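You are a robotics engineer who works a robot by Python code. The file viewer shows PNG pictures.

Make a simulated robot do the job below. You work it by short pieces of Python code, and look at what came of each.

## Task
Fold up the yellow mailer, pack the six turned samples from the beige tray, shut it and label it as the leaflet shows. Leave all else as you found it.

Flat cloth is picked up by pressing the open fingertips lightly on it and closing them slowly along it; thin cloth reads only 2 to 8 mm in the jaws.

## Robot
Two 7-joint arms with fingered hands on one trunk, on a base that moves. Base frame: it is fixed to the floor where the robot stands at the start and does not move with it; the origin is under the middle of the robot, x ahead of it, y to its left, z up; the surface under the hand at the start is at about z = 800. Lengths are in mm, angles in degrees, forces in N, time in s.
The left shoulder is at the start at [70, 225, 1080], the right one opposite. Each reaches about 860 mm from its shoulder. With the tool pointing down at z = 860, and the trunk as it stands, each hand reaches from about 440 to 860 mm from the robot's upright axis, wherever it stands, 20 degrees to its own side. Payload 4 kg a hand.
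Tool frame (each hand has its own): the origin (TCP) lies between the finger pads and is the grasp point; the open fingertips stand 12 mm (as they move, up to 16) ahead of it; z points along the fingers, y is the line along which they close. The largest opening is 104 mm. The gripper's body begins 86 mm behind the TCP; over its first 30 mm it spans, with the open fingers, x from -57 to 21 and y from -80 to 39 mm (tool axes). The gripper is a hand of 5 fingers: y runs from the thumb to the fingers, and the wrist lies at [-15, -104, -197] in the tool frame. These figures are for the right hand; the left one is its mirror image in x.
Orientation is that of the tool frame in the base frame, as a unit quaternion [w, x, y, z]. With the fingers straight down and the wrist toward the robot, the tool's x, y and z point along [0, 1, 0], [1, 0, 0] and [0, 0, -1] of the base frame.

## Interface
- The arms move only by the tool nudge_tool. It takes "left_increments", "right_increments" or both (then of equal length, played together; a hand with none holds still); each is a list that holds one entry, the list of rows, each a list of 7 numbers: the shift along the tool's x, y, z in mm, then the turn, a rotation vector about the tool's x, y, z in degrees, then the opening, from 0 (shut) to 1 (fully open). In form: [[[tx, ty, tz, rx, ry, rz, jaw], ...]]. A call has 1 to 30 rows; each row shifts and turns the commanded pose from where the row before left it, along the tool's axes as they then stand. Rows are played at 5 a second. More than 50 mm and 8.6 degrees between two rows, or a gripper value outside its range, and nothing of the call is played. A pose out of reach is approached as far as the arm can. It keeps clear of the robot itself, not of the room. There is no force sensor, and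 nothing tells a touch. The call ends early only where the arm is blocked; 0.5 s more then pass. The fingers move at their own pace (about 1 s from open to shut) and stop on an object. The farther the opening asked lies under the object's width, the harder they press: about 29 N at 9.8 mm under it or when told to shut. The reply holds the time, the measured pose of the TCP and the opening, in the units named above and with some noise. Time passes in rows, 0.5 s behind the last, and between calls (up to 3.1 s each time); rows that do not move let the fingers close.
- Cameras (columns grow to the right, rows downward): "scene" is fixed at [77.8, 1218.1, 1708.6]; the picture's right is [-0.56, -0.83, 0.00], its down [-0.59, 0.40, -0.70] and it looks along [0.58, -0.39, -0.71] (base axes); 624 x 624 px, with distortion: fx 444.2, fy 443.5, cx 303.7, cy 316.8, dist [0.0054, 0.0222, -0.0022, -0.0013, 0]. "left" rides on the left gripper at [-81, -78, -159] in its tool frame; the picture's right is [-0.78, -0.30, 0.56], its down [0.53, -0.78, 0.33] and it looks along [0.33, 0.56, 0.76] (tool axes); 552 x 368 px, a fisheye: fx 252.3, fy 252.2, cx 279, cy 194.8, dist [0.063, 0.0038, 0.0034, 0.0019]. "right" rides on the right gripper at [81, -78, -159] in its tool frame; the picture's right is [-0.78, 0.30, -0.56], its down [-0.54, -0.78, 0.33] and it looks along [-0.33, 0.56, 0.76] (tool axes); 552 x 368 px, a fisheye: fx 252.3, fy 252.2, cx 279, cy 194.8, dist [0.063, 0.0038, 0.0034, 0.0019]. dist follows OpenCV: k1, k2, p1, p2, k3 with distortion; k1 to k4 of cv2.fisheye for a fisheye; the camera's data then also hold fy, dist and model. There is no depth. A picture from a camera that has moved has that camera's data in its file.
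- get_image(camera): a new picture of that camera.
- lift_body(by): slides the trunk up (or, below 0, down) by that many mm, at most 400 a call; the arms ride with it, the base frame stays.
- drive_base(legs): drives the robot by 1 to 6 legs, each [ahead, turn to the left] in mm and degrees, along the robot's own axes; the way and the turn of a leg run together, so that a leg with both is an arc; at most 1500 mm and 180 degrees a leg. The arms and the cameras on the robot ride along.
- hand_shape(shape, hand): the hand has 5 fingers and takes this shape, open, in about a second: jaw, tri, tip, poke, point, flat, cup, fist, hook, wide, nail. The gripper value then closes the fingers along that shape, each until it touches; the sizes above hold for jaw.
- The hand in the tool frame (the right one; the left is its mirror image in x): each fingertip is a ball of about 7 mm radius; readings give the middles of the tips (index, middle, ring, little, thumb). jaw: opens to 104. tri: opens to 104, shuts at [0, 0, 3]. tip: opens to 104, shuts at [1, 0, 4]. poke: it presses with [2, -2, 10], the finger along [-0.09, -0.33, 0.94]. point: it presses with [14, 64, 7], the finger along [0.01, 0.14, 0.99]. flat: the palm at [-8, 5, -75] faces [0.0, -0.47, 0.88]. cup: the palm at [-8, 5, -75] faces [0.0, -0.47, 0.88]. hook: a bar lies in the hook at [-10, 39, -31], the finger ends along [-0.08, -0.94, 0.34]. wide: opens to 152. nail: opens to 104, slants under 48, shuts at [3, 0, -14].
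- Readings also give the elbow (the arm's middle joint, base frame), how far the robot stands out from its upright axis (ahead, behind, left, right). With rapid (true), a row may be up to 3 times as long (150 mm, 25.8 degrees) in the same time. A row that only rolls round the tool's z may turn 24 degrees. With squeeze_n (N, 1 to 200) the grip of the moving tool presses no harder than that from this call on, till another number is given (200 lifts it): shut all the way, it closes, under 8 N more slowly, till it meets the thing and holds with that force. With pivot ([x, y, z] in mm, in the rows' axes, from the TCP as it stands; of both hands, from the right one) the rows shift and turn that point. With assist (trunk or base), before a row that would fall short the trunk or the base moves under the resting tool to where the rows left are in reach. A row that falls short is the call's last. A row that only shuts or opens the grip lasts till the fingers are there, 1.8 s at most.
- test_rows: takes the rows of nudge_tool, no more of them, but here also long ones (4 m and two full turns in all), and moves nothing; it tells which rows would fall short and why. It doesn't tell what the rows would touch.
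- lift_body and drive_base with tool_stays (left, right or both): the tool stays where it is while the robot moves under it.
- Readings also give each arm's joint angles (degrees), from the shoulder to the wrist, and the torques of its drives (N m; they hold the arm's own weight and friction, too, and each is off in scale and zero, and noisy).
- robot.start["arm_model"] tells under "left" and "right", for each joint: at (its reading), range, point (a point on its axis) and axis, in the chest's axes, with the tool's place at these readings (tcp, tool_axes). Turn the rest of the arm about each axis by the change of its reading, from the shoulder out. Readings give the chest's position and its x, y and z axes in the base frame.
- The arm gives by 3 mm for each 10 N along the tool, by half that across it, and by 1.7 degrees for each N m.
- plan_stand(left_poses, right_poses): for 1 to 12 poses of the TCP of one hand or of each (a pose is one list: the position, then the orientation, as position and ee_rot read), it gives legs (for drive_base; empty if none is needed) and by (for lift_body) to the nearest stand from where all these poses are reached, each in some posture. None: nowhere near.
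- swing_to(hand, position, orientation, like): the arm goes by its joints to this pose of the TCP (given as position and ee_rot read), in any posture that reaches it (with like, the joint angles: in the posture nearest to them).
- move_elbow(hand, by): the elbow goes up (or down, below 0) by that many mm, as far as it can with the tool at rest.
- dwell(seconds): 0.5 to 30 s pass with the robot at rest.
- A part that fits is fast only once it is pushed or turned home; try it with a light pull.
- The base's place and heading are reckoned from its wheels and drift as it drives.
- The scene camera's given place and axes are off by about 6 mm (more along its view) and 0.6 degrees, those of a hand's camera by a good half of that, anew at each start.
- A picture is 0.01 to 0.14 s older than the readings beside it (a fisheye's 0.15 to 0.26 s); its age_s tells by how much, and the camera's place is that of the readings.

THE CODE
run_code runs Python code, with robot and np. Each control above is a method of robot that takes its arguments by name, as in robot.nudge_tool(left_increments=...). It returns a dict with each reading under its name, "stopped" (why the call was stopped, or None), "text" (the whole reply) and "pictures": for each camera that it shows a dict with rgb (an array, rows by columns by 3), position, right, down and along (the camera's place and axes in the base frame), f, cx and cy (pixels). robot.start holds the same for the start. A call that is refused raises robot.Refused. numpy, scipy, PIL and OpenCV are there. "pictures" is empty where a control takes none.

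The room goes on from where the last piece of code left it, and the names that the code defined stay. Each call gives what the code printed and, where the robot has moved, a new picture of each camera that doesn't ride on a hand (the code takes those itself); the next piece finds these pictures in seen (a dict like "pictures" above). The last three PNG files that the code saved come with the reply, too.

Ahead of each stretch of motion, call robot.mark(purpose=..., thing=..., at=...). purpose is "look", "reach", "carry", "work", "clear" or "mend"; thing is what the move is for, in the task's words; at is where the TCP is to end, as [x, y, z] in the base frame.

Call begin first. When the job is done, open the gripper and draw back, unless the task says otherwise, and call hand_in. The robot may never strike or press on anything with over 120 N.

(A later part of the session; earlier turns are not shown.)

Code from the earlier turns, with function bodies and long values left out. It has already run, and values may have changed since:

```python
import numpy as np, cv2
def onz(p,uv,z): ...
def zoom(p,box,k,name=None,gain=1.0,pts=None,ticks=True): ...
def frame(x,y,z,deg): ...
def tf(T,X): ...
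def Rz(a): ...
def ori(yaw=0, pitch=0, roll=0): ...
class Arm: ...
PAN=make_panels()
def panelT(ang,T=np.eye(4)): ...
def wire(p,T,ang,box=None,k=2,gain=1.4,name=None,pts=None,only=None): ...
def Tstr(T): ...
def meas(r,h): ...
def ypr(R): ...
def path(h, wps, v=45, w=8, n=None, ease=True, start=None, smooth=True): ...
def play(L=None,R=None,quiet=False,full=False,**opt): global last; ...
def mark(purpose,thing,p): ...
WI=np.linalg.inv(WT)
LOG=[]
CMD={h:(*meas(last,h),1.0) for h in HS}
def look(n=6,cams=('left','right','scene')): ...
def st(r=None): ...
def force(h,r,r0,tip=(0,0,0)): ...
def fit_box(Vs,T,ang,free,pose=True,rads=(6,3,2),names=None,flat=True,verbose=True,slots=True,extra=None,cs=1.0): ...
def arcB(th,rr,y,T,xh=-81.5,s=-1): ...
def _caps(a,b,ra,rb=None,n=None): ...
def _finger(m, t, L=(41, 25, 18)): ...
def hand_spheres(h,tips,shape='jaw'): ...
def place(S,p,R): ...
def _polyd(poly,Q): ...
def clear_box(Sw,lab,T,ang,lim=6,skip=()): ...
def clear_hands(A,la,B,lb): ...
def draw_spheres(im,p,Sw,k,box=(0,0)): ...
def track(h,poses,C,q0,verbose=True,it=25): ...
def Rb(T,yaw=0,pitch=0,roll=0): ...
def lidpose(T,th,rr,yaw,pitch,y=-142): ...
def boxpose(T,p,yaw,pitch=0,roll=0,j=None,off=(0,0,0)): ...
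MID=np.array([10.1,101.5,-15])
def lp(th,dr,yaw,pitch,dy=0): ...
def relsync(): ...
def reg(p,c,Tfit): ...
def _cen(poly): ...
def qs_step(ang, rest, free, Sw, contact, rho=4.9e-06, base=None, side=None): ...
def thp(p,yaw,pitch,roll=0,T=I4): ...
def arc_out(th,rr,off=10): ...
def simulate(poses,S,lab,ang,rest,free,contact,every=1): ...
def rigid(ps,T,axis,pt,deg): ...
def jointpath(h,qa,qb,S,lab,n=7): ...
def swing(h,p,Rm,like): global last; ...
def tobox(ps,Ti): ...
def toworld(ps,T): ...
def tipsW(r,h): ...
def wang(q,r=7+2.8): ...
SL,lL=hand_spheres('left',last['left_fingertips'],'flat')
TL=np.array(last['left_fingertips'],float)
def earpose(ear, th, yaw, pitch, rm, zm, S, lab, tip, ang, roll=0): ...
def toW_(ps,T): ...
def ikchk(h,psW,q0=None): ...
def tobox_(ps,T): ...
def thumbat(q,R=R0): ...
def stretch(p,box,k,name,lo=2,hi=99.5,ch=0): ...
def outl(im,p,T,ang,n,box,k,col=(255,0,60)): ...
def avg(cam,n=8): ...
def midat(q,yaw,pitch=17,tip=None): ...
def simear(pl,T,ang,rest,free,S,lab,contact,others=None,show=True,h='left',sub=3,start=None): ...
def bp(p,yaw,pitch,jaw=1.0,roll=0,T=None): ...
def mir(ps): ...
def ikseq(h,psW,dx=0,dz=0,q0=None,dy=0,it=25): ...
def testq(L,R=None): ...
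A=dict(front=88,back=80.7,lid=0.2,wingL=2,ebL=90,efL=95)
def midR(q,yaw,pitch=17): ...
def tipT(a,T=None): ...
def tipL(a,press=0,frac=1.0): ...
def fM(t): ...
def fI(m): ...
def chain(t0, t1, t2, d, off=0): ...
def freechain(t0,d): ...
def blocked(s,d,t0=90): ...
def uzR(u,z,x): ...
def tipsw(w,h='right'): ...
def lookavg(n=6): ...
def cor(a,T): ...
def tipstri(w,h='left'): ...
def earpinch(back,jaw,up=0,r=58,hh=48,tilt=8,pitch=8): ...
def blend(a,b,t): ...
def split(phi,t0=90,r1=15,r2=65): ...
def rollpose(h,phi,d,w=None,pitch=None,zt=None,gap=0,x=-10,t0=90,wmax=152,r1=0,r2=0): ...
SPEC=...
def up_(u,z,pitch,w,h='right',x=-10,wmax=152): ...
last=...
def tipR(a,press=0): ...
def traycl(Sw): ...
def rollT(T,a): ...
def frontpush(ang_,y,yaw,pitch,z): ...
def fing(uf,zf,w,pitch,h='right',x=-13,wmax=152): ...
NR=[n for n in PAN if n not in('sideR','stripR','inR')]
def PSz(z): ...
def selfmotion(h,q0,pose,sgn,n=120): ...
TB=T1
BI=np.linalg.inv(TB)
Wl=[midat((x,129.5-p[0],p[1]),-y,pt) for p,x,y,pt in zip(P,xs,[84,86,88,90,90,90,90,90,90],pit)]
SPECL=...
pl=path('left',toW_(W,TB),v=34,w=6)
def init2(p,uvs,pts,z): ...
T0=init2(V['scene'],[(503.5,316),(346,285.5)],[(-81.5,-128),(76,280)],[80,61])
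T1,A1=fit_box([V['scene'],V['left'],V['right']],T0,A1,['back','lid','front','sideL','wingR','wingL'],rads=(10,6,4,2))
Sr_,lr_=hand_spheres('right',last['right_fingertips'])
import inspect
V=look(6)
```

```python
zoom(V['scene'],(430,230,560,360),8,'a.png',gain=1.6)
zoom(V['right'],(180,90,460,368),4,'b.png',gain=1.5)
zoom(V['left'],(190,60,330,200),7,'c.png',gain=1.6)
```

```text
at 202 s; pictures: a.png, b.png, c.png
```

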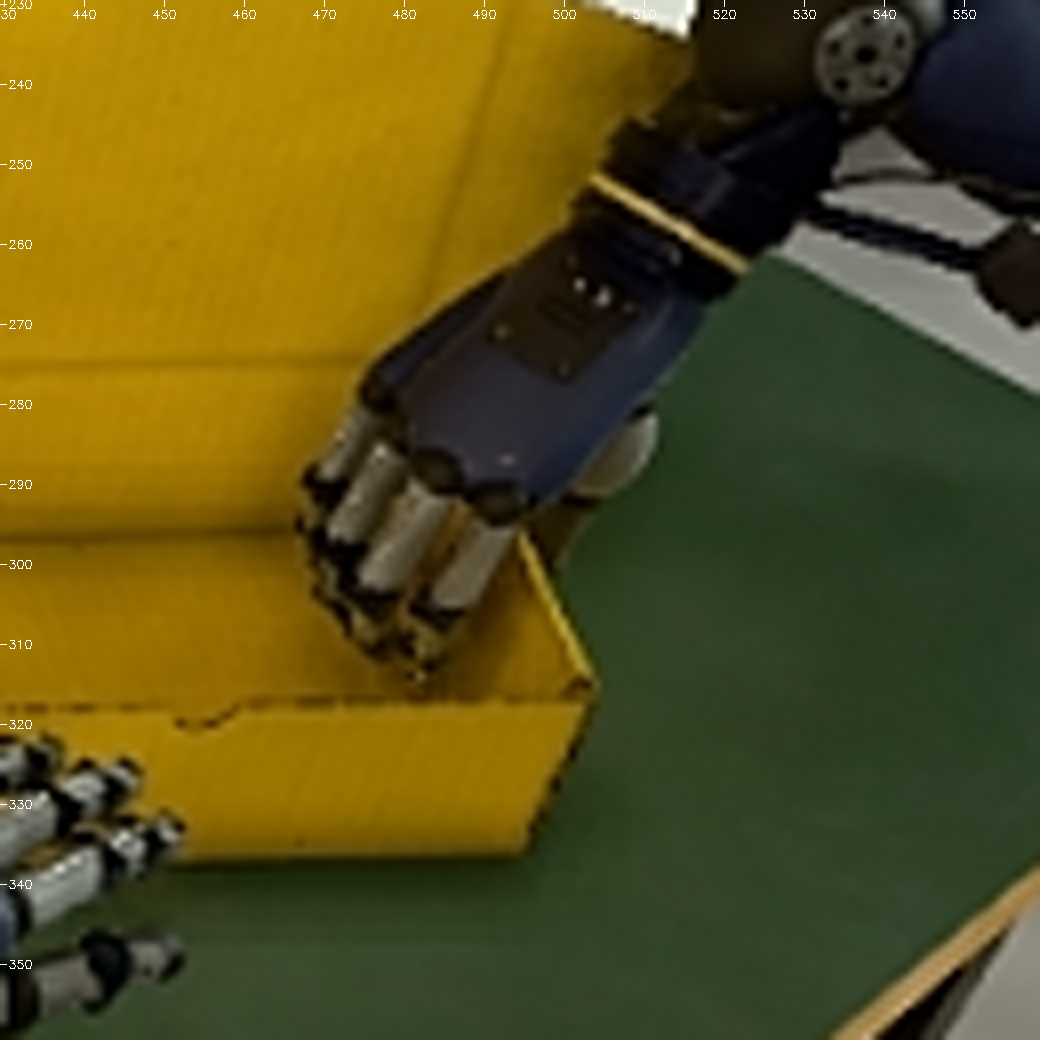

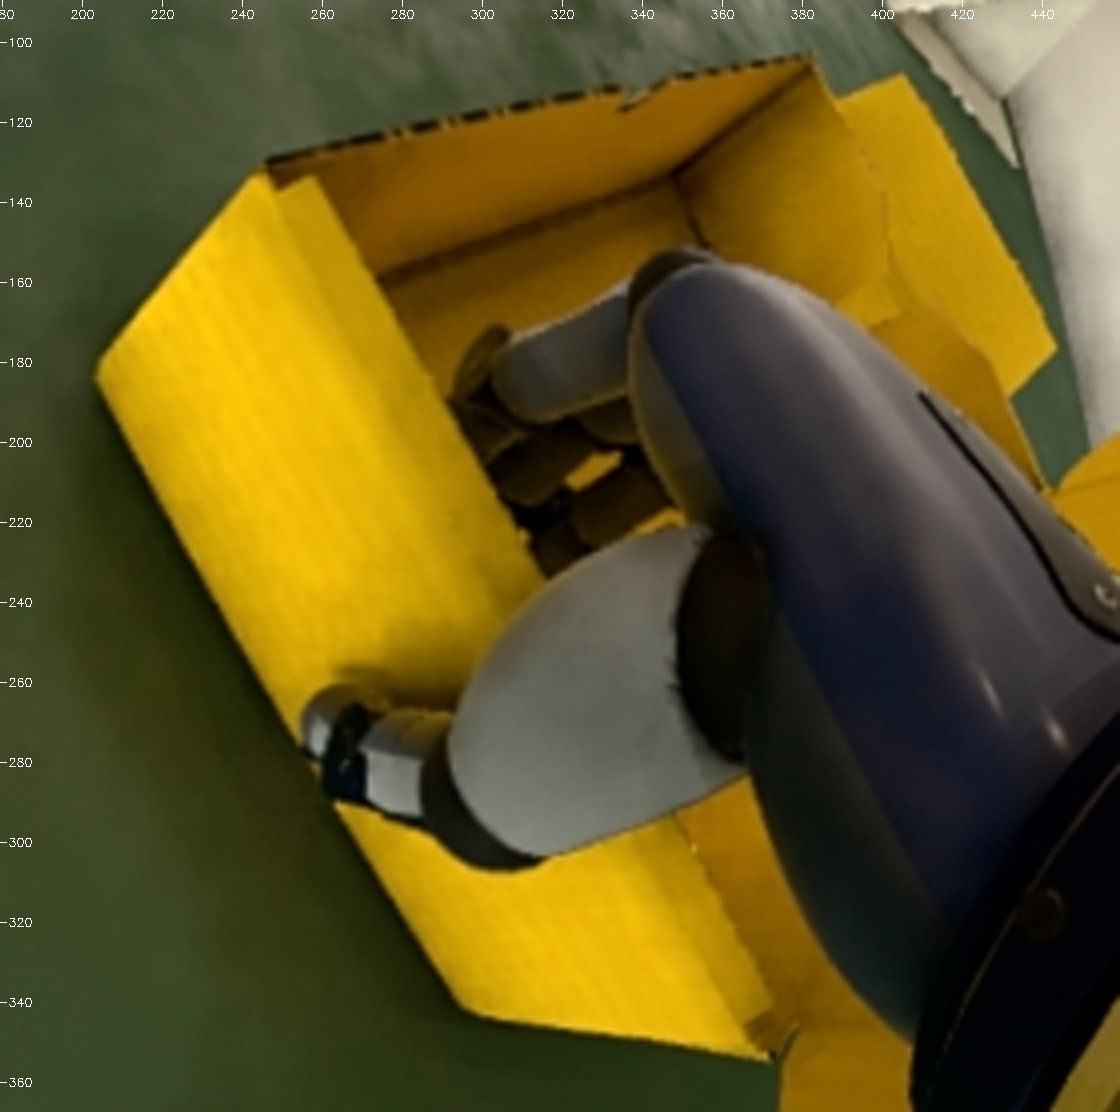

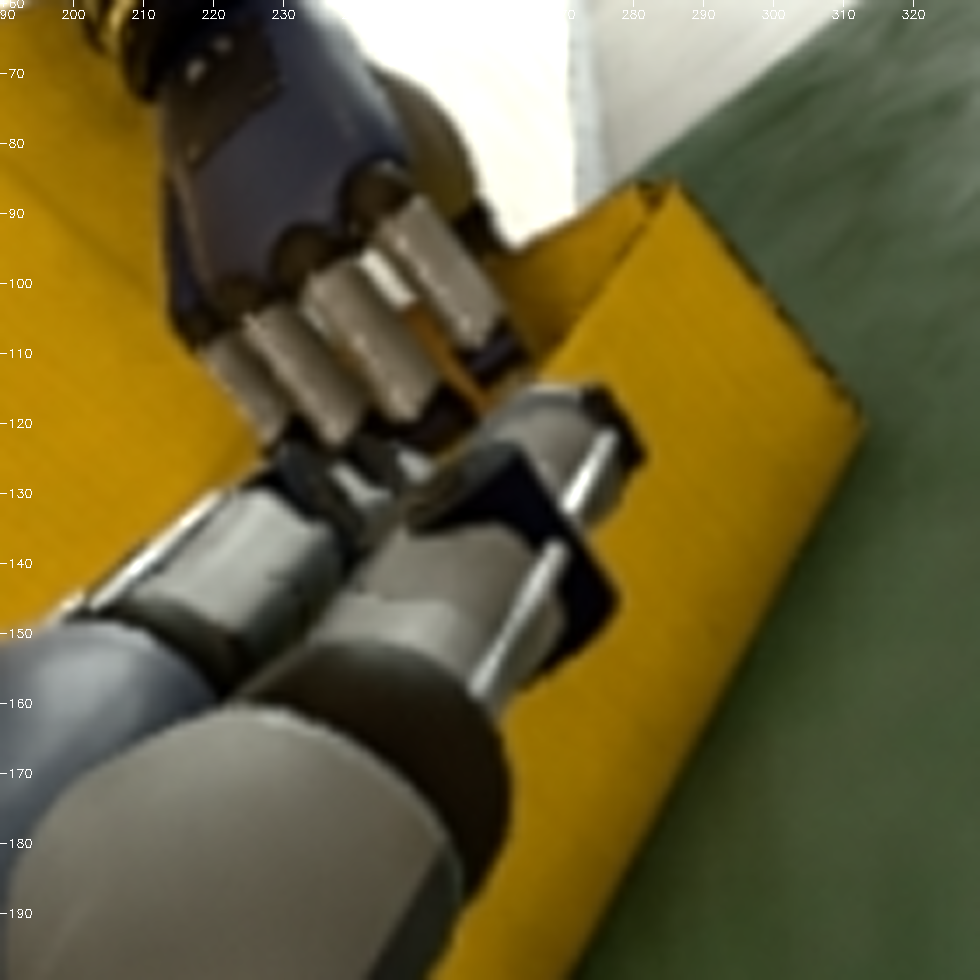

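```python
np.set_printoptions(precision=1,suppress=True,linewidth=200)
for i,e in enumerate(LOG):
    if i<48: continue
    s_=f"{i} t={e['clock']:.0f} "
    for h in ('left','right'):
        p,R=meas(e,h)[:2]
        s_+=f"| {h[0]} {p} {np.array(ypr(R))} w={e[h+'_gripper_width']:.0f} {e.get(h+'_shape')} "
    print(s_)
print(SPEC); print(SPECL)
print(Wl)
print(last['left_joint angles'],last['right_joint angles'])
```

```text
48 t=85 | l [103.8 330.9 -44.3] [-64.6  27.   -0.2] w=0 flat | r [-132.4   -9.8  100.5] [15.3  0.4 12.4] w=0 jaw 
49 t=88 | l [135.9 175.  -41.2] [-70.5  30.   -0. ] w=0 flat | r [-132.4  -10.3  100.3] [15.1  0.3 12.5] w=0 jaw 
50 t=90 | l [136.  175.2 -41.4] [-70.5  30.   -0. ] w=96 flat | r [-136.5    4.1   67.3] [15.  -0.3  5.1] w=30 jaw 
51 t=93 | l [136.  175.  -41.4] [-70.5  30.   -0. ] w=0 flat | r [ -61.5 -139.   123.1] [58.9 12.9  0.5] w=98 jaw 
52 t=102 | l [135.4 176.7 -40.7] [-70.3  29.9   0.3] w=0 flat | r [ -73.5 -150.5  -59.5] [85.7 24.6 -0.1] w=0 flat 
53 t=106 | l [ 58.8 123.6  10.2] [-87.1  18.1  -0.2] w=0 flat | r [ -74.4 -150.1  -56.9] [86.  26.1 -0.6] w=96 flat 
54 t=107 | l [ 20.2 120.1  -2.3] [-86.9  16.6  -0.2] w=0 flat | r [ -74.4 -150.6  -57.6] [86.2 26.1 -0.7] w=96 flat 
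55 t=110 | l [ 70.2 209.3  -6.3] [-87.5  16.4  -0. ] w=0 flat | r [ -74.2 -150.4  -57.6] [86.2 26.2 -0.7] w=96 flat 
56 t=113 | l [-81.3 133.9 -12.1] [-63.9  17.3   0.1] w=0 flat | r [ -74.5 -150.6  -57.9] [85.9 26.2 -0.9] w=96 flat 
57 t=116 | l [-245.   224.   -13.2] [-67.9  17.3   0.1] w=0 flat | r [ -72.5 -149.9  -56.9] [86.  26.3 -0.9] w=96 flat 
58 t=119 | l [-101.   151.5   15.5] [-93.8   0.1   0.1] w=96 flat | r [ -72.3 -149.6  -57. ] [86.  26.3 -0.9] w=96 flat 
59 t=123 | l [-139.8  -30.1  110.9] [ 4.  4. -0.] w=0 flat | r [ -72.  -149.5  -56.8] [86.2 26.3 -0.5] w=0 flat 
60 t=129 | l [-142.1  -23.1   61.9] [5.2 1.2 0.1] w=0 tri | r [ -72.1 -149.8  -57.1] [85.9 26.2 -0.5] w=96 flat 
61 t=133 | l [-137.8  -23.6   61.5] [ 5.2  1.1 -0. ] w=0 tri | r [  82.8 -297.7  -21.1] [92.  17.1  0.1] w=0 flat 
62 t=136 | l [-138.   -23.4   60.5] [5.2 1.2 0.1] w=0 tri | r [ -47.8 -207.8  -20.1] [73.1 17.2  0.1] w=0 flat 
63 t=140 | l [-135.6  -23.5   60.9] [5.2 1.2 0.1] w=0 tri | r [ -64.8 -234.8   12.5] [103.    0.9   0.1] w=0 flat 
64 t=144 | l [-119.6  -20.5   99.1] [  5.  -12.7  -0.3] w=0 tri | r [ -99.6 -443.6  -45.1] [85.1 22.1 -0.1] w=0 flat 
65 t=147 | l [-139.3  -22.    60.2] [ 5.4  1.  -0.2] w=0 tri | r [ -88.1 -380.4   -8.5] [87.  21.8 -0.1] w=0 flat 
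66 t=150 | l [-139.3  -22.    60.2] [ 5.4  1.  -0.2] w=0 tri | r [ -54.6 -217.    72.5] [95.2 25.5 -0. ] w=0 flat 
67 t=154 | l [-140.   -21.9   61. ] [ 5.4  1.3 -0.4] w=0 tri | r [ -56.3 -145.3   55.2] [95.2 12.4 -0.9] w=56 wide 
68 t=160 | l [-40.4  97.9  99.9] [-84.6   8.2   7.7] w=42 tri | r [ -56.3 -144.9   55.6] [95.2 12.5 -0.9] w=54 wide 
69 t=163 | l [-36.2  91.1  62.6] [-84.7   8.    7.8] w=0 tri | r [ -56.3 -145.    55.5] [95.2 12.5 -0.9] w=54 wide 
70 t=165 | l [-43.7  90.9  53.2] [-84.7   7.8  16.8] w=0 tri | r [ -55.4 -148.1   69.8] [95.2 26.7  0.1] w=53 wide 
71 t=167 | l [-44.5  89.5  56.2] [-84.7   7.8  16.8] w=0 tri | r [ -56.5 -150.6   38.7] [95.6  1.   0.1] w=33 wide 
72 t=169 | l [-44.3  89.5  56.2] [-84.6   7.8  16.8] w=0 tri | r [ -55.  -158.6   31.3] [95.7 -2.2 -0. ] w=17 wide 
73 t=172 | l [-80.2 168.2 107.6] [-80.5  14.    6. ] w=84 tri | r [ -54.9 -157.    31.4] [95.9 -1.9 -0.2] w=13 wide 
74 t=177 | l [-174.4  365.6  -43.2] [-74.8  21.9   0.1] w=0 flat | r [ -45.5 -157.1   51.3] [95.7 -2.2 13.8] w=12 wide 
75 t=180 | l [-124.9  307.7   -7.6] [-78.5  21.8   0. ] w=0 flat | r [ -54.6 -157.9   30.2] [95.4 -1.7 -0.6] w=11 wide 
76 t=182 | l [-126.6  308.8   -7.1] [-78.5  21.9  -0.1] w=0 flat | r [ -51.  -141.3   14.5] [89.2 -1.1 -0.8] w=96 wide 
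77 t=187 | l [-196.8  -27.8   -5.8] [-76.5  22.    0.1] w=0 flat | r [ -52.2 -141.9   15.9] [89.2 -0.7 -0.7] w=96 wide 
78 t=191 | l [-194.2  -28.6   -4.6] [-76.5  21.9  -0.2] w=0 flat | r [ -52.3 -155.3   31.8] [89.4  2.9  0.3] w=39 wide 
79 t=192 | l [-194.3  -28.7   -4.6] [-76.5  21.9  -0.2] w=0 flat | r [ -52.4 -134.1   49.9] [89.6  3.2  0. ] w=65 wide 
80 t=195 | l [-195.3  -27.7   -6.3] [-76.5  21.9  -0.2] w=0 flat | r [ -52.6 -158.3   38.2] [87.   1.8 -0.1] w=17 wide 
81 t=198 | l [-143.8  -63.7   25.5] [-71.7  17.6   0.4] w=0 flat | r [ -50.  -158.5   38.7] [86.9  1.7 -0.2] w=16 wide 
82 t=199 | l [-142.5  -65.5   26.7] [-71.6  18.1   0.6] w=0 flat | r [ -52.7 -156.4   39.1] [87.   1.1 -0. ] w=26 wide 
83 t=202 | l [-82.9 163.   66.2] [-86.6  20.2   0.2] w=0 flat | r [ -52.2 -155.9   38.1] [87.1  1.4  0.2] w=27 wide 
[{'phi': 199, 'd': 51, 'zt': 49, 'gap': 2.5, 't0': 88}, {'phi': 208, 'd': 51, 'zt': 48, 'gap': 1.5, 't0': 89}, {'phi': 218, 'd': 52, 'zt': 46, 'gap': 0.5}, {'phi': 228, 'd': 53, 'zt': 43}, {'phi': 237, 'd': 54, 'zt': 39}, {'phi': 244, 'd': 55, 'zt': 35}, {'phi': 249, 'd': 56, 'zt': 32}]
[{'phi': 141, 'd': 48, 'w': 130, 'pitch': 27}, {'phi': 162, 'd': 48, 'w': 86, 'pitch': 29}, {'phi': 186, 'd': 48, 'zt': 50, 'gap': 1.5}, {'phi': 212, 'd': 50, 'zt': 46}, {'phi': 237, 'd': 54, 'zt': 39}, {'phi': 268, 'd': 55, 'zt': 29}]
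[(array([-51. , 340.7,  -9.5]), array([[ 1. ,  0.1,  0. ],
       [ 0.1, -0.9, -0.4],
       [ 0. ,  0.4, -0.9]]), 1.0), (array([-37.9, 327.3,  16.6]), array([[ 1. ,  0.1,  0. ],
       [ 0.1, -0.9, -0.4],
       [ 0. ,  0.4, -0.9]]), 1.0), (array([-26.7, 305.8,  38.6]), array([[ 1. ,  0. ,  0. ],
       [ 0. , -0.9, -0.4],
       [ 0. ,  0.4, -0.9]]), 1.0), (array([-17.6, 278.9,  55.9]), array([[ 1. ,  0. ,  0. ],
       [ 0. , -0.9, -0.4],
       [ 0. ,  0.4, -0.9]]), 1.0), (array([-15.6, 249.4,  66.8]), array([[ 1. ,  0. ,  0. ],
       [ 0. , -0.9, -0.4],
       [ 0. ,  0.4, -0.9]]), 1.0), (array([-15.6, 223.3,  72.1]), array([[ 1. ,  0. ,  0. ],
       [ 0. , -0.9, -0.4],
       [ 0. ,  0.4, -0.9]]), 1.0), (array([-15.6, 196.1,  71.9]), array([[ 1. ,  0. ,  0. ],
       [ 0. , -0.9, -0.4],
       [ 0. ,  0.4, -0.9]]), 1.0), (array([-15.6, 188.6,  71.7]), array([[ 1. ,  0. ,  0. ],
       [ 0. , -0.9, -0.4],
       [ 0. ,  0.4, -0.9]]), 1.0), (array([-15.6, 179.1,  69.4]), array([[ 1. ,  0. ,  0. ],
       [ 0. , -0.9, -0.4],
       [ 0. ,  0.4, -0.9]]), 1.0)]
[94.8, 72.6, -116.4, 117.4, 142.5, -37.3, -80.0] [40.0, 48.2, -42.4, 112.2, 87.9, -76.8, -40.8]
at 202 s; pictures: none, as the robot has not moved
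```

```python
Vs=[V['scene'],V['left'],V['right']]
A1=dict(A)
try:
    out=fit_box(V,T1,A1,['front','back','lid','tuck','wingL','sideL'],rads=(6,3,2),names=NR)
except Exception as ex:
    print('dict failed',ex)
    out=fit_box(Vs,T1,A1,['front','back','lid','tuck','wingL','sideL'],rads=(6,3,2),names=NR)
print(out)
print([ (j['range']) for j in robot.start['arm_model']['left']['joints']] if 'joints' in robot.start['arm_model']['left'] else robot.start['arm_model']['left'])
for sp in [dict(phi=133,d=48,w=152,pitch=25)]+SPECL[:3]+SPEC:
    (p,R,j),an,w_,pi=rollpose('left',**sp)
    print(sp,p,np.array(ypr(R)),round(j*152),np.array(an),w_,pi)
```

```text
dict failed string indices must be integers, not 'str'
([25.4, -69.4, 1.5], [-36.51, 0.0, 0.0]) {'front': 87.4, 'back': 81.6, 'lid': 3.4, 'wingL': 8.3, 'ebL': 92.0, 'efL': 95.0, 'wingR': 4.0, 'ebR': 92.0, 'efR': 93.0, 'sideR': 90.5, 'stripR': 82.0, 'inR': 98.0, 'sideL': 22.3, 'stripL': 0.0, 'inL': 0.0, 'tuck': 2.8} [108, 63, 80] 0.18 [[0.0, -0.1, -0.0], [-0.6, 0.9, -1.1], [-1.4, 0.3, -0.4]]
(array([[  0.8,   0.6,   0. ,  25.4],
       [ -0.6,   0.8,   0. , -69.4],
       [  0. ,   0. ,   1. ,   1.5],
       [  0. ,   0. ,   0. ,   1. ]]), {'front': np.float64(87.44386028680988), 'back': np.float64(81.62557937124669), 'lid': np.float64(3.380928896326373), 'wingL': np.float64(8.285471333248667), 'ebL': 92, 'efL': 95, 'wingR': 4, 'ebR': 92, 'efR': 93, 'sideR': 90.5, 'stripR': 82, 'inR': 98, 'sideL': np.float64(22.280040900361094), 'stripL': 0, 'inL': 0, 'tuck': np.float64(2.8381033761154866)})
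{'at': [-2.86, 64.06, 59.13, 117.41, 78.94, -112.86, 5.02], 'range': [[-66.0, 170.0], [-23.0, 147.0], [-147.0, 147.0], [2.0, 144.0], [-164.0, 164.0], [-115.0, 115.0], [-172.0, 172.0]], 'point': [[69.8, 154.8, 0.1], [69.8, 224.8, 0.1], [67.7, 313.8, -43.1], [73.7, 529.1, -129.1], [127.9, 540.5, -44.4], [233.1, 523.4, 137.5], [266.2, 523.4, 93.5]], 'axis': [[0.0, -1.0, -0.0002], [0.9988, 0.0, -0.0498], [0.0218, -0.8993, 0.4368], [0.8342, -0.2244, -0.5037], [-0.4991, 0.0808, -0.8627], [-0.0699, -0.9962, -0.0529], [-0.602, -0.0001, 0.7985]], 'slides': [False, False, False, False, False, False, False], 'tcp': [337.6, 508.5, -59.8], 'tool_axes': [[0.0, 1.0, 0.0001], [1.0, 0.0, 0.0002], [0.0002, 0.0001, -1.0]]}
{'phi': 133, 'd': 48, 'w': 152, 'pitch': 25} [-10.  171.3  79.1] [-90.  25.   0.] 152 [90.  21.5 21.5] 152 25
{'phi': 141, 'd': 48, 'w': 130, 'pitch': 27} [-10.  158.1  86.1] [-90.  27.   0.] 130 [90.  25.5 25.5] 130 27
{'phi': 162, 'd': 48, 'w': 86, 'pitch': 29} [-10.  128.8  87.2] [-90.  29.   0.] 86 [90. 36. 36.] 86 29
{'phi': 186, 'd': 48, 'zt': 50, 'gap': 1.5} [-10.  110.1  72.2] [-90.   30.2   0. ] 60 [90. 48. 48.] 60.476501192416166 30.15317578227963
{'phi': 199, 'd': 51, 'zt': 49, 'gap': 2.5, 't0': 88} [-10.  109.9  65.7] [-90.   21.5   0. ] 57 [88.  55.5 55.5] 56.5962019506937 21.53264467916155
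{'phi': 208, 'd': 51, 'zt': 48, 'gap': 1.5, 't0': 89} [-10.  109.1  61.1] [-90.   16.1   0. ] 53 [89.  59.5 59.5] 53.1883828214044 16.052546012545175
{'phi': 218, 'd': 52, 'zt': 46, 'gap': 0.5} [-10.  108.7  55.4] [-90.   10.1   0. ] 50 [90. 64. 64.] 49.59355720680729 10.054184736830951
{'phi': 228, 'd': 53, 'zt': 43} [-10.  110.1  49.4] [-90.   5.   0.] 44 [90. 69. 69.] 44.308393909410476 5.010000889753012
{'phi': 237, 'd': 54, 'zt': 39} [-10.  112.3  43.6] [-90.    1.6   0. ] 39 [90.  73.5 73.5] 39.16304013688285 1.6264971513365654
{'phi': 244, 'd': 55, 'zt': 35} [-10.  114.5  38.8] [-90.   -0.1   0. ] 35 [90. 77. 77.] 34.5392252117439 -0.07283865271522329
{'phi': 249, 'd': 56, 'zt': 32} [-10.  116.3  35.3] [-90.   -1.2   0. ] 31 [90.  79.5 79.5] 30.911214354201597 -1.2391419000046733
at 202 s; pictures: none, as the robot has not moved
```

```python
T2,A2=out
print(PAN['ebR']); print(PAN['efR']); print(PAN['inR']); print(PAN['stripR'])
A2=dict(A2); A2.update(sideR=90,stripR=90,inR=90)
T6_,A6_=fit_box6(Vs,T2,A2,['front','back','lid','tuck','wingL','sideL'],rads=(4,2),names=NR)[:2]
wire(V['right'],T2,A2,(300,260,460,368),7,name='a.png',only=['back','lid','sideR','stripR','wingR','ebR'])
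zoom(V['right'],(300,260,460,368),7,'b.png',gain=1.6)
wire(V['right'],T2,A2,(320,90,460,230),7,name='c.png',only=['back','lid','front','ebL','efL','sideL'])
```

```text
('back', (0, -126.5), (-1, 0, 0), [(84.5, -126.5), (84.5, -200), (88, -204), (141.5, -204), (154, -179), (156.5, -126.5)])
('front', (0, -126.5), (-1, 0, 0), [(-84.5, -126.5), (-84.5, -200), (-88, -204), (-141.5, -204), (-154, -179), (-156.5, -126.5)])
('stripR', (0, -215), (-1, 0, 0), [(-79, -215), (-76, -291), (-58, -291), (-57, -294), (-29, -294), (-28, -291), (28, -291), (29, -294), (57, -294), (58, -291), (76, -291), (79, -215)])
('sideR', (0, -208), (-1, 0, 0), [(-79.5, -208), (-79.5, -215), (79.5, -215), (79.5, -208)])
([26.4, -70.6, -0.3], [-36.55, -0.72, -0.11]) {'front': 87.2, 'back': 81.5, 'lid': 2.9, 'wingL': 7.8, 'ebL': 92.0, 'efL': 95.0, 'wingR': 4.0, 'ebR': 92.0, 'efR': 93.0, 'sideR': 90.0, 'stripR': 90.0, 'inR': 90.0, 'sideL': 22.6, 'stripL': 0.0, 'inL': 0.0, 'tuck': 2.4} [108, 63, 78] 0.18 [[0.0, -0.0, -0.0], [-0.2, 1.3, -0.9], [-1.4, 1.1, 0.1]]
at 202 s; pictures: a.png, b.png, c.png
```

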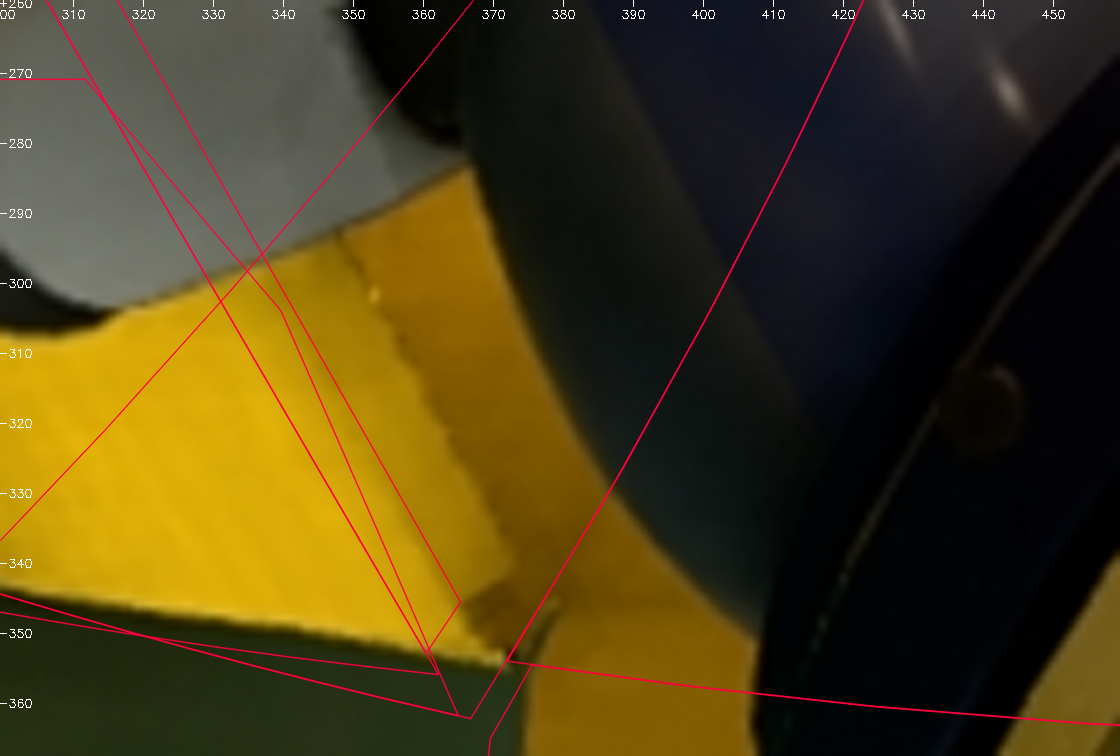

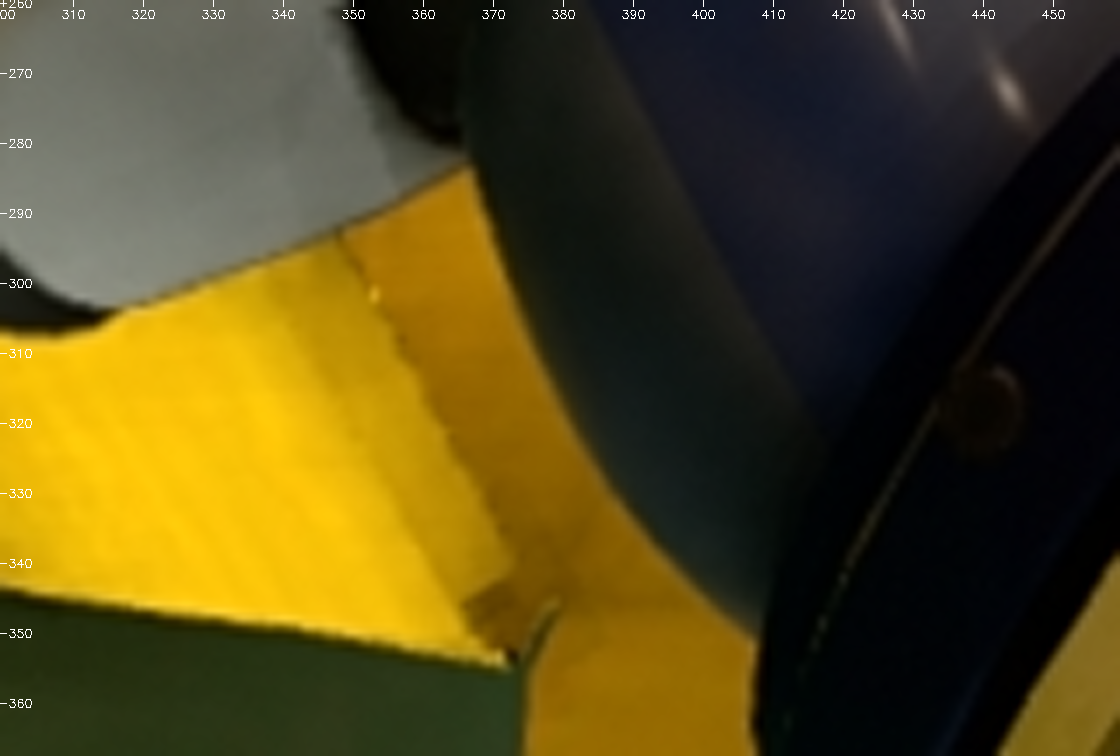

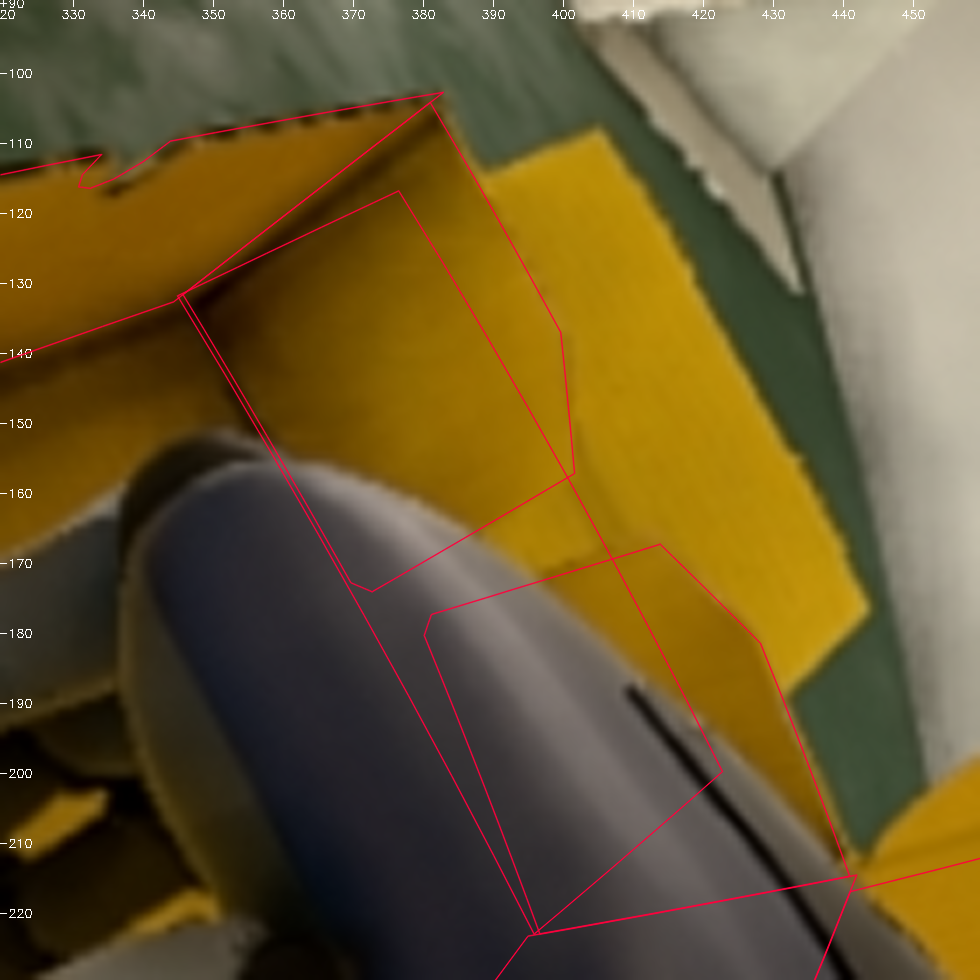

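```python
print([m for m in dir(Arm) if not m.startswith('__')])
print(TL, MID)
TN=frame([-30,-32,1.5],Rz(2)) if 'R' in inspect.signature(frame).parameters else None
Pl=[(-175,28),(-150,30),(-128,38),(-122,49),(-108,75),(-87,98),(-61,117),(-32,129),(-6,135),(21,135),(29,134),(38,132)]
print(tobox_(Wl[0],TB) if False else '')
print([ (np.round(tf(np.linalg.inv(np.eye(4)),w[0]+w[1]@np.array(TL[1])),1), np.round(ypr(w[1]),1)) for w in Wl])
```

```text
['fk', 'ik', 'jac']
[[-11.2  94.1 -21.9]
 [ 11.6 105.9 -19.8]
 [ 32.8  97.4 -24.3]
 [ 55.   76.  -37.5]
 [-40.3  56.6 -48.1]] [ 10.1 101.5 -15. ]
(x, y, z, deg)

[(array([-30. , 251.7,  48.5]), array([-84.,  22.,   0.])), (array([-20. , 237.6,  74.6]), array([-86.,  22.,   0.])), (array([-12. , 216.5,  98.2]), array([-88.,  23.,   0.])), (array([ -6. , 190.2, 117.1]), array([-90.,  24.,   0.])), (array([ -4. , 161.8, 129.5]), array([-90.,  25.,   0.])), (array([ -4. , 135.7, 134.8]), array([-90.,  25.,   0.])), (array([ -4. , 108.5, 134.6]), array([-90.,  25.,   0.])), (array([ -4. , 101. , 134.4]), array([-90.,  25.,   0.])), (array([ -4. ,  91.5, 132.1]), array([-90.,  25.,   0.]))]
at 202 s; pictures: none, as the robot has not moved
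```

```python
for i in range(72,84):
    e=LOG[i]; print(i,e['left_joint angles'],np.round(tf(WI,np.array(e['left_elbow']))),e['chest position'],e['stopped'])
print(LOG[83]['text'])
TN=frame(-32,-32,1.5,2)
def Lm(u,z,X=-30,yaw=-84,pitch=22):
    R=ori(yaw,pitch); return (np.array([X,129.5-u,z])-R@TL[1],R,1.0)
pS=toW_([Lm(-185,45)],TN)[0]
print(pS[0],ypr(pS[1]))
print(ikseq('left',[pS]))
print(ikseq('left',[pS],q0=np.array([25,55,-25,95,110,-80,-75.])))
```

```text
72 [101.1, 55.2, -122.0, 124.9, 77.9, -20.5, -18.0] [-206.  481.  355.] [90.9, 423.7, 1124.8] None
73 [101.3, 76.8, -114.0, 126.3, 119.7, -34.7, -54.2] [-315.  536.  341.] [90.9, 424.1, 1129.9] None
74 [91.8, 97.5, -134.4, 101.5, 158.4, -52.7, -121.0] [-433.  551.  307.] [92.4, 423.6, 1124.5] None
75 [94.1, 89.8, -129.4, 106.5, 154.9, -47.9, -108.9] [-389.  556.  311.] [90.8, 423.4, 1123.9] None
76 [94.0, 89.8, -129.5, 106.5, 154.9, -47.9, -109.0] [-389.  556.  311.] [90.0, 424.2, 1123.5] None
77 [91.7, 31.5, -138.7, 136.2, 151.4, 33.6, -77.5] [-123.  376.  315.] [89.0, 422.4, 1119.7] None
78 [91.6, 31.5, -138.7, 136.0, 151.3, 33.5, -77.3] [-122.  378.  313.] [91.2, 422.4, 1120.0] None
79 [91.6, 31.5, -138.7, 136.0, 151.3, 33.5, -77.3] [-122.  378.  313.] [91.0, 422.4, 1120.0] None
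80 [91.5, 31.5, -138.7, 136.0, 151.2, 33.5, -77.3] [-122.  378.  313.] [90.9, 424.8, 1120.0] None
81 [108.1, 13.4, -142.2, 130.5, 159.1, 36.3, -57.1] [-99. 280. 415.] [90.4, 426.1, 1126.5] None
82 [108.1, 13.7, -141.9, 130.6, 158.7, 36.6, -57.0] [-102.  281.  413.] [91.4, 424.1, 1127.0] None
83 [94.8, 72.6, -116.4, 117.4, 142.5, -37.3, -80.0] [-293.  530.  325.] [90.8, 424.4, 1122.9] None
clock: 202.2
left_position: [482.2, 618.3, 866.2]
left_ee_rot: [0.175, 0.982, 0.065, 0.013]
left_gripper_width: 0.1
left_shape: flat
left_fingertips: [[-12.1, 96.8, -24.3], [11.1, 105.4, -19.8], [32.2, 96.2, -23.9], [55.2, 76.5, -38.2], [-40.6, 57.5, -47.4]]
left_joint angles: [94.8, 72.6, -116.4, 117.4, 142.5, -37.3, -80.0]
left_joint torques: [11.08, -0.29, 6.24, 1.99, 0.58, 0.3, 0.12]
left_elbow: [245.4, 968.8, 1124.6]
right_position: [536.4, 302.5, 838.1]
right_ee_rot: [-0.002, -0.012, 1.0, 0.012]
right_gripper_width: 27.0
right_shape: wide
right_fingertips: [[5.5, 20.7, 4.1], [-11.2, 20.9, 4.4], [-27.1, 22.3, 0.7], [-41.9, 24.5, -11.4], [-0.4, -21.6, 3.0]]
right_joint angles: [40.0, 48.2, -42.4, 112.2, 87.9, -76.8, -40.8]
right_joint torques: [7.06, 7.05, 6.65, 1.86, 0.37, 0.35, 0.05]
right_elbow: [347.4, -24.1, 957.9]
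left joints allow a turn about the tool's z of: [160.0, -20.0]
trunk travel left (down, up): [-623.0, 317.0]
robot x, y, heading: [91.8, 422.4, 3.5]
stands out: [503.0, 270.0, 608.0, 543.0]
chest position: [90.8, 424.4, 1122.9]
chest axes: [[0.9984, 0.0569, -0.0003], [-0.0569, 0.9984, 0.0], [0.0003, 0.0, 1.0]]
[-97.1 369.5 -11.5] [-82.  22.   0.]
(array([113,  62,  58,  54,   8,  52,  59]), np.float64(0.0), array([  57,   85,  -89,   90,  156,  -63, -113]), array([-369.,  549.,  298.]))
(array([ 57,  85, 143,  54,  42,  33,  81]), np.float64(0.0), array([ -9,  62,   4,  90, 122, -82, -91]), array([-413.,  516.,  171.]))
at 202 s; pictures: none, as the robot has not moved
```

```python
mark('mend','left elbow back to a natural posture',CMD['left'][0])
r=robot.move_elbow(hand='left',by=-150)
last=r; LOG.append(r)
print(r['stopped'],r['left_joint angles'],tf(WI,np.array(r['left_elbow'])),meas(r,'left')[0],ypr(meas(r,'left')[1]))
st()
```

```text
None [20.3, 61.0, -26.1, 117.3, 109.6, -62.7, -56.6] [-333.1  506.7  171.4] [-83.7 164.   65.8] [-86.5  20.2   0.1]
  l cmd [-83.9 163.4  64.7] cam dev [-1.4  0.4 -0. ] rot [-0.2 -0.2  0.2] meas dev [0.2 0.6 1.1] w 0.1 idx [-12.1, 96.8, -24.3] th [-40.6, 57.5, -47.4] tq [10.43, 9.2, 6.09, 3.77, 0.75, 0.58, 0.13]
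  r cmd [ -52.5 -156.3   38.6] cam dev [ 0.4  0.5 -0.5] rot [ 0.3  0.1 -0.1] meas dev [-0.   0.4 -0.6] w 27.5 idx [5.5, 20.7, 4.1] th [-0.4, -21.6, 3.0] tq [7.31, 7.01, 6.64, 1.89, 0.39, 0.38, 0.05]
at 205 s; pictures: scene
```

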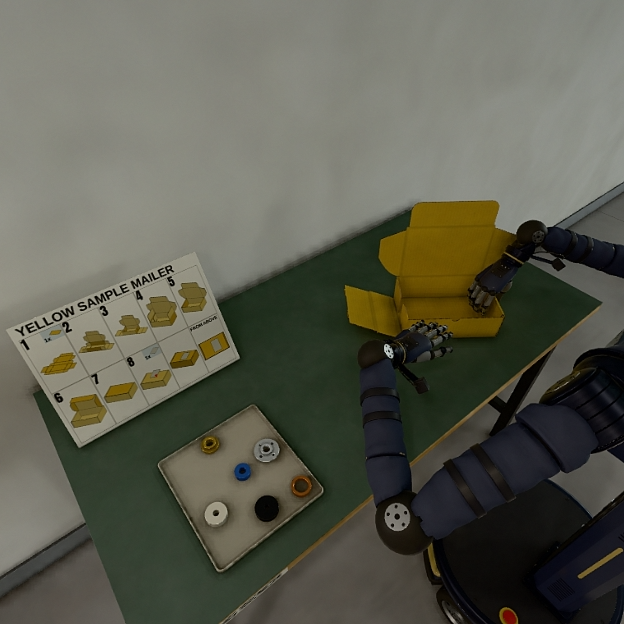

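```python
pS=toW_([Lm(-195,40)],TN)[0]
cl=CMD['left']
pl=path('left',[(np.array([-90,260,62.]),ori(-85,21),1.0),(np.array([-96,350,35.]),ori(-83,22),1.0),pS],n=11)
p0,R0_,j0=CMD['right']
pr=[]
ws=[24,20,16,12,8,8,8,8,8,8,8]
for i in range(11):
    t=min(1,(i+1)/8); t=t*t*(3-2*t)
    pr.append((p0+(np.array([-37,-158,38.])-p0)*t, ori(87+5*t,1-2*t), ws[i]/152))
print(testq(pl,pr), ikseq('left',pl)[0], ikseq('right',pr)[0])
print([round(traycl(place(SL,p,R))) for p,R,j in pl[-3:]], min((place(SL,p,R)[:,2]-place(SL,p,R)[:,3]).min() for p,R,j in pl))
if testq(pl,pr):
    mark('mend','yellow mailer turned square again',pr[-1][0])
    r=play(pl,pr)
    V=look(6)
    wire(V['scene'],TN,A,(330,170,560,400),4,name='a.png')
    wire(V['right'],TN,A,None,2,name='b.png')
    wire(V['left'],TN,A,None,2,name='c.png')
```

```text
OK
True [ 58  81 125  27  45  28  81] [110  73  84  32  67  41 125]
[85, 63, 52] 32.02672829228249
OK
t=207.2 stopped=None
 l p=[-98.9 380.2 -16.3] dev=[-1.5  0.7  0.2] ypr=[-81.7  22.1   0. ] dang=0.3 w=0.1 el=[-404.  536.  214.] q=[-10.  71.  -5.  88. 133. -75. -99.]
 r p=[ -37.  -158.7   38.5] dev=[ 0.  -0.7  0.5] ypr=[91.8 -1.1  0.1] dang=0.2 w=7.7 el=[-244. -457.  160.] q=[ 44.  45. -44. 107.  88. -81. -46.]
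at 207 s; pictures: scene, a.png, b.png, c.png
```

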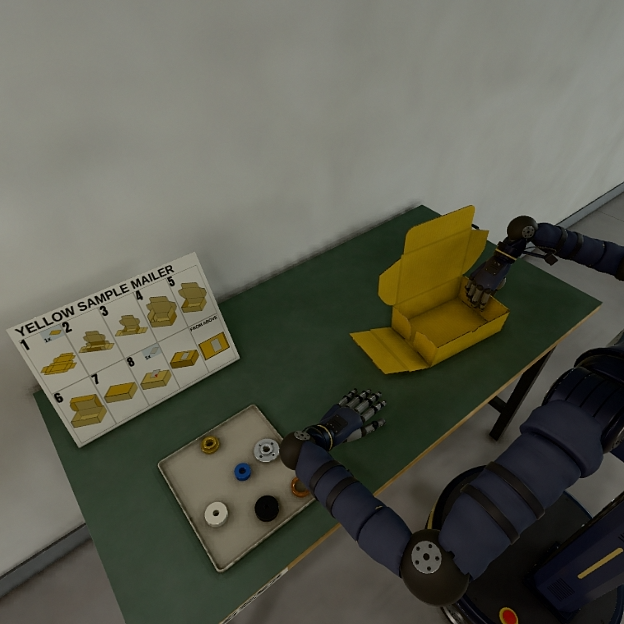

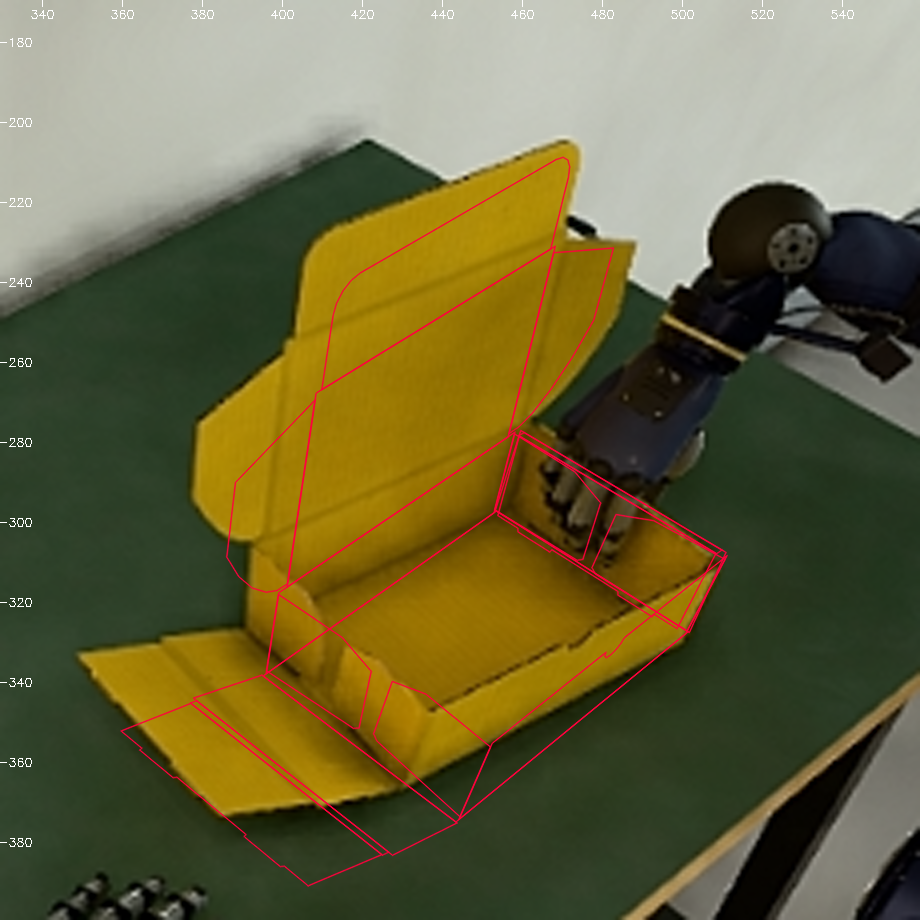

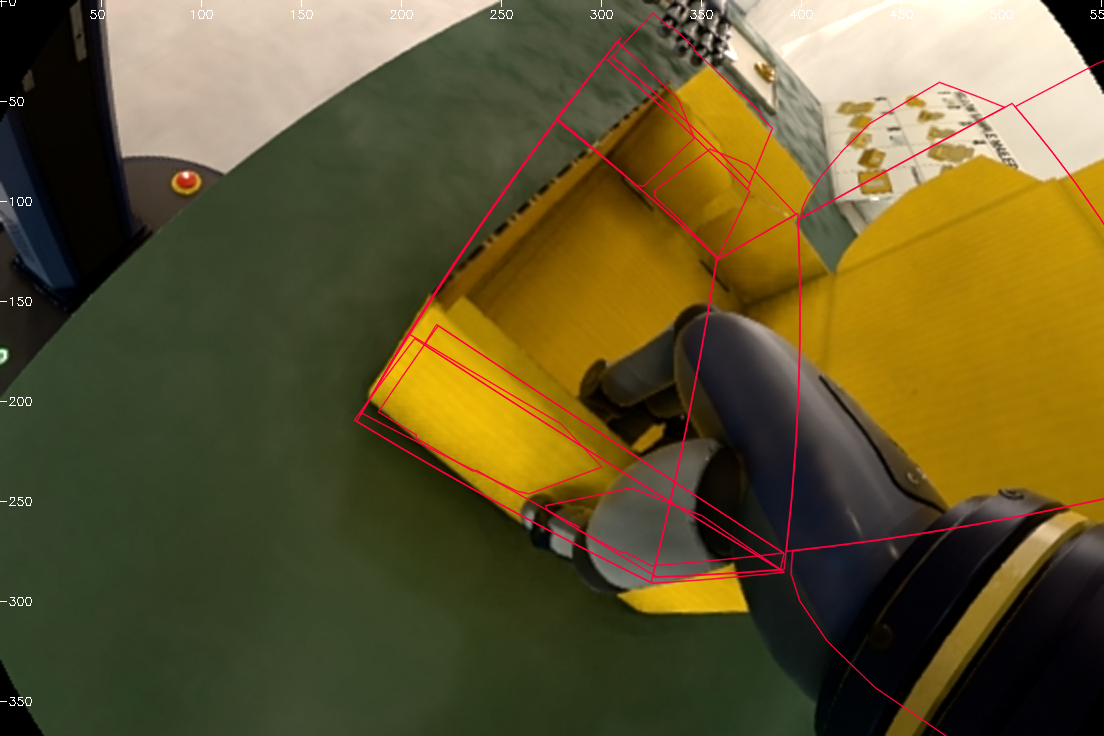

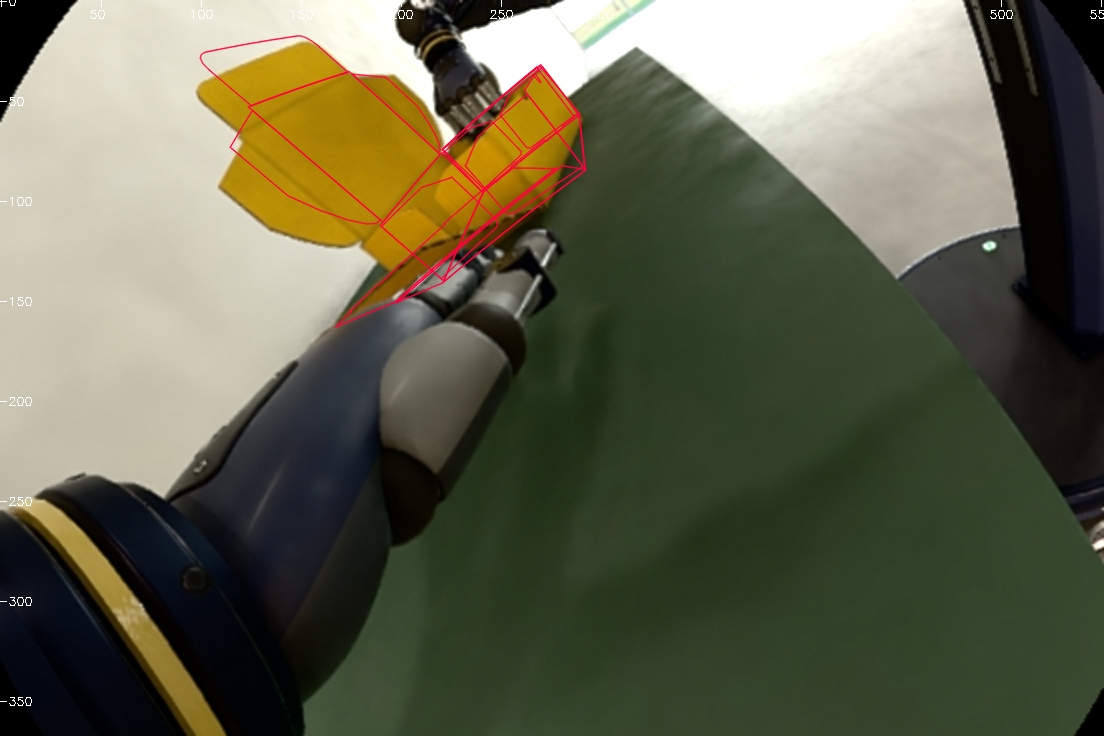

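```python
Vs=[V['scene'],V['left'],V['right']]
Tg=frame(-3,-34,1.5,-9)
Ag=dict(A); Ag.update(sideR=90,stripR=90,inR=90,tuck=2,back=87,lid=-2,wingL=6,wingR=2)
T1,A1=fit_box(Vs,Tg,Ag,['front','back','lid','tuck','wingL','wingR','sideL'],rads=(10,6,3,2),names=NR)
T6_,A6_=fit_box6(Vs,T1,A1,['front','back','lid','tuck','wingL','wingR','sideL','ebL','efL'],rads=(3,2),names=NR)[:2]
wire(V['scene'],T1,A1,(330,190,530,390),5,name='a.png')
wire(V['right'],T1,A1,(170,20,460,320),4,name='b.png')
zoom(V['scene'],(430,260,520,350),11,'c.png',gain=1.8)
```

```text
([-12.6, -36.4, 1.5], [-7.33, 0.0, 0.0]) {'front': 86.3, 'back': 84.9, 'lid': 0.9, 'wingL': 3.2, 'ebL': 92.0, 'efL': 95.0, 'wingR': 2.1, 'ebR': 92.0, 'efR': 93.0, 'sideR': 90.0, 'stripR': 90.0, 'inR': 90.0, 'sideL': 22.5, 'stripL': 0.0, 'inL': 0.0, 'tuck': -0.4} [159, 119, 93] 0.21 [[-0.0, -0.0, 0.1], [-1.6, 0.0, -1.6], [-2.2, -1.0, -1.8]]
([-12.0, -37.8, 0.6], [-7.48, -0.3, -0.05]) {'front': 84.9, 'back': 84.8, 'lid': 0.7, 'wingL': 3.1, 'ebL': 89.1, 'efL': 91.2, 'wingR': 2.0, 'ebR': 92.0, 'efR': 93.0, 'sideR': 90.0, 'stripR': 90.0, 'inR': 90.0, 'sideL': 22.5, 'stripL': 0.0, 'inL': 0.0, 'tuck': -0.4} [153, 120, 69] 0.17 [[0.0, -0.0, 0.0], [-0.4, 0.9, -1.5], [-0.7, 0.8, -0.6]]
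at 207 s; pictures: a.png, b.png, c.png
```

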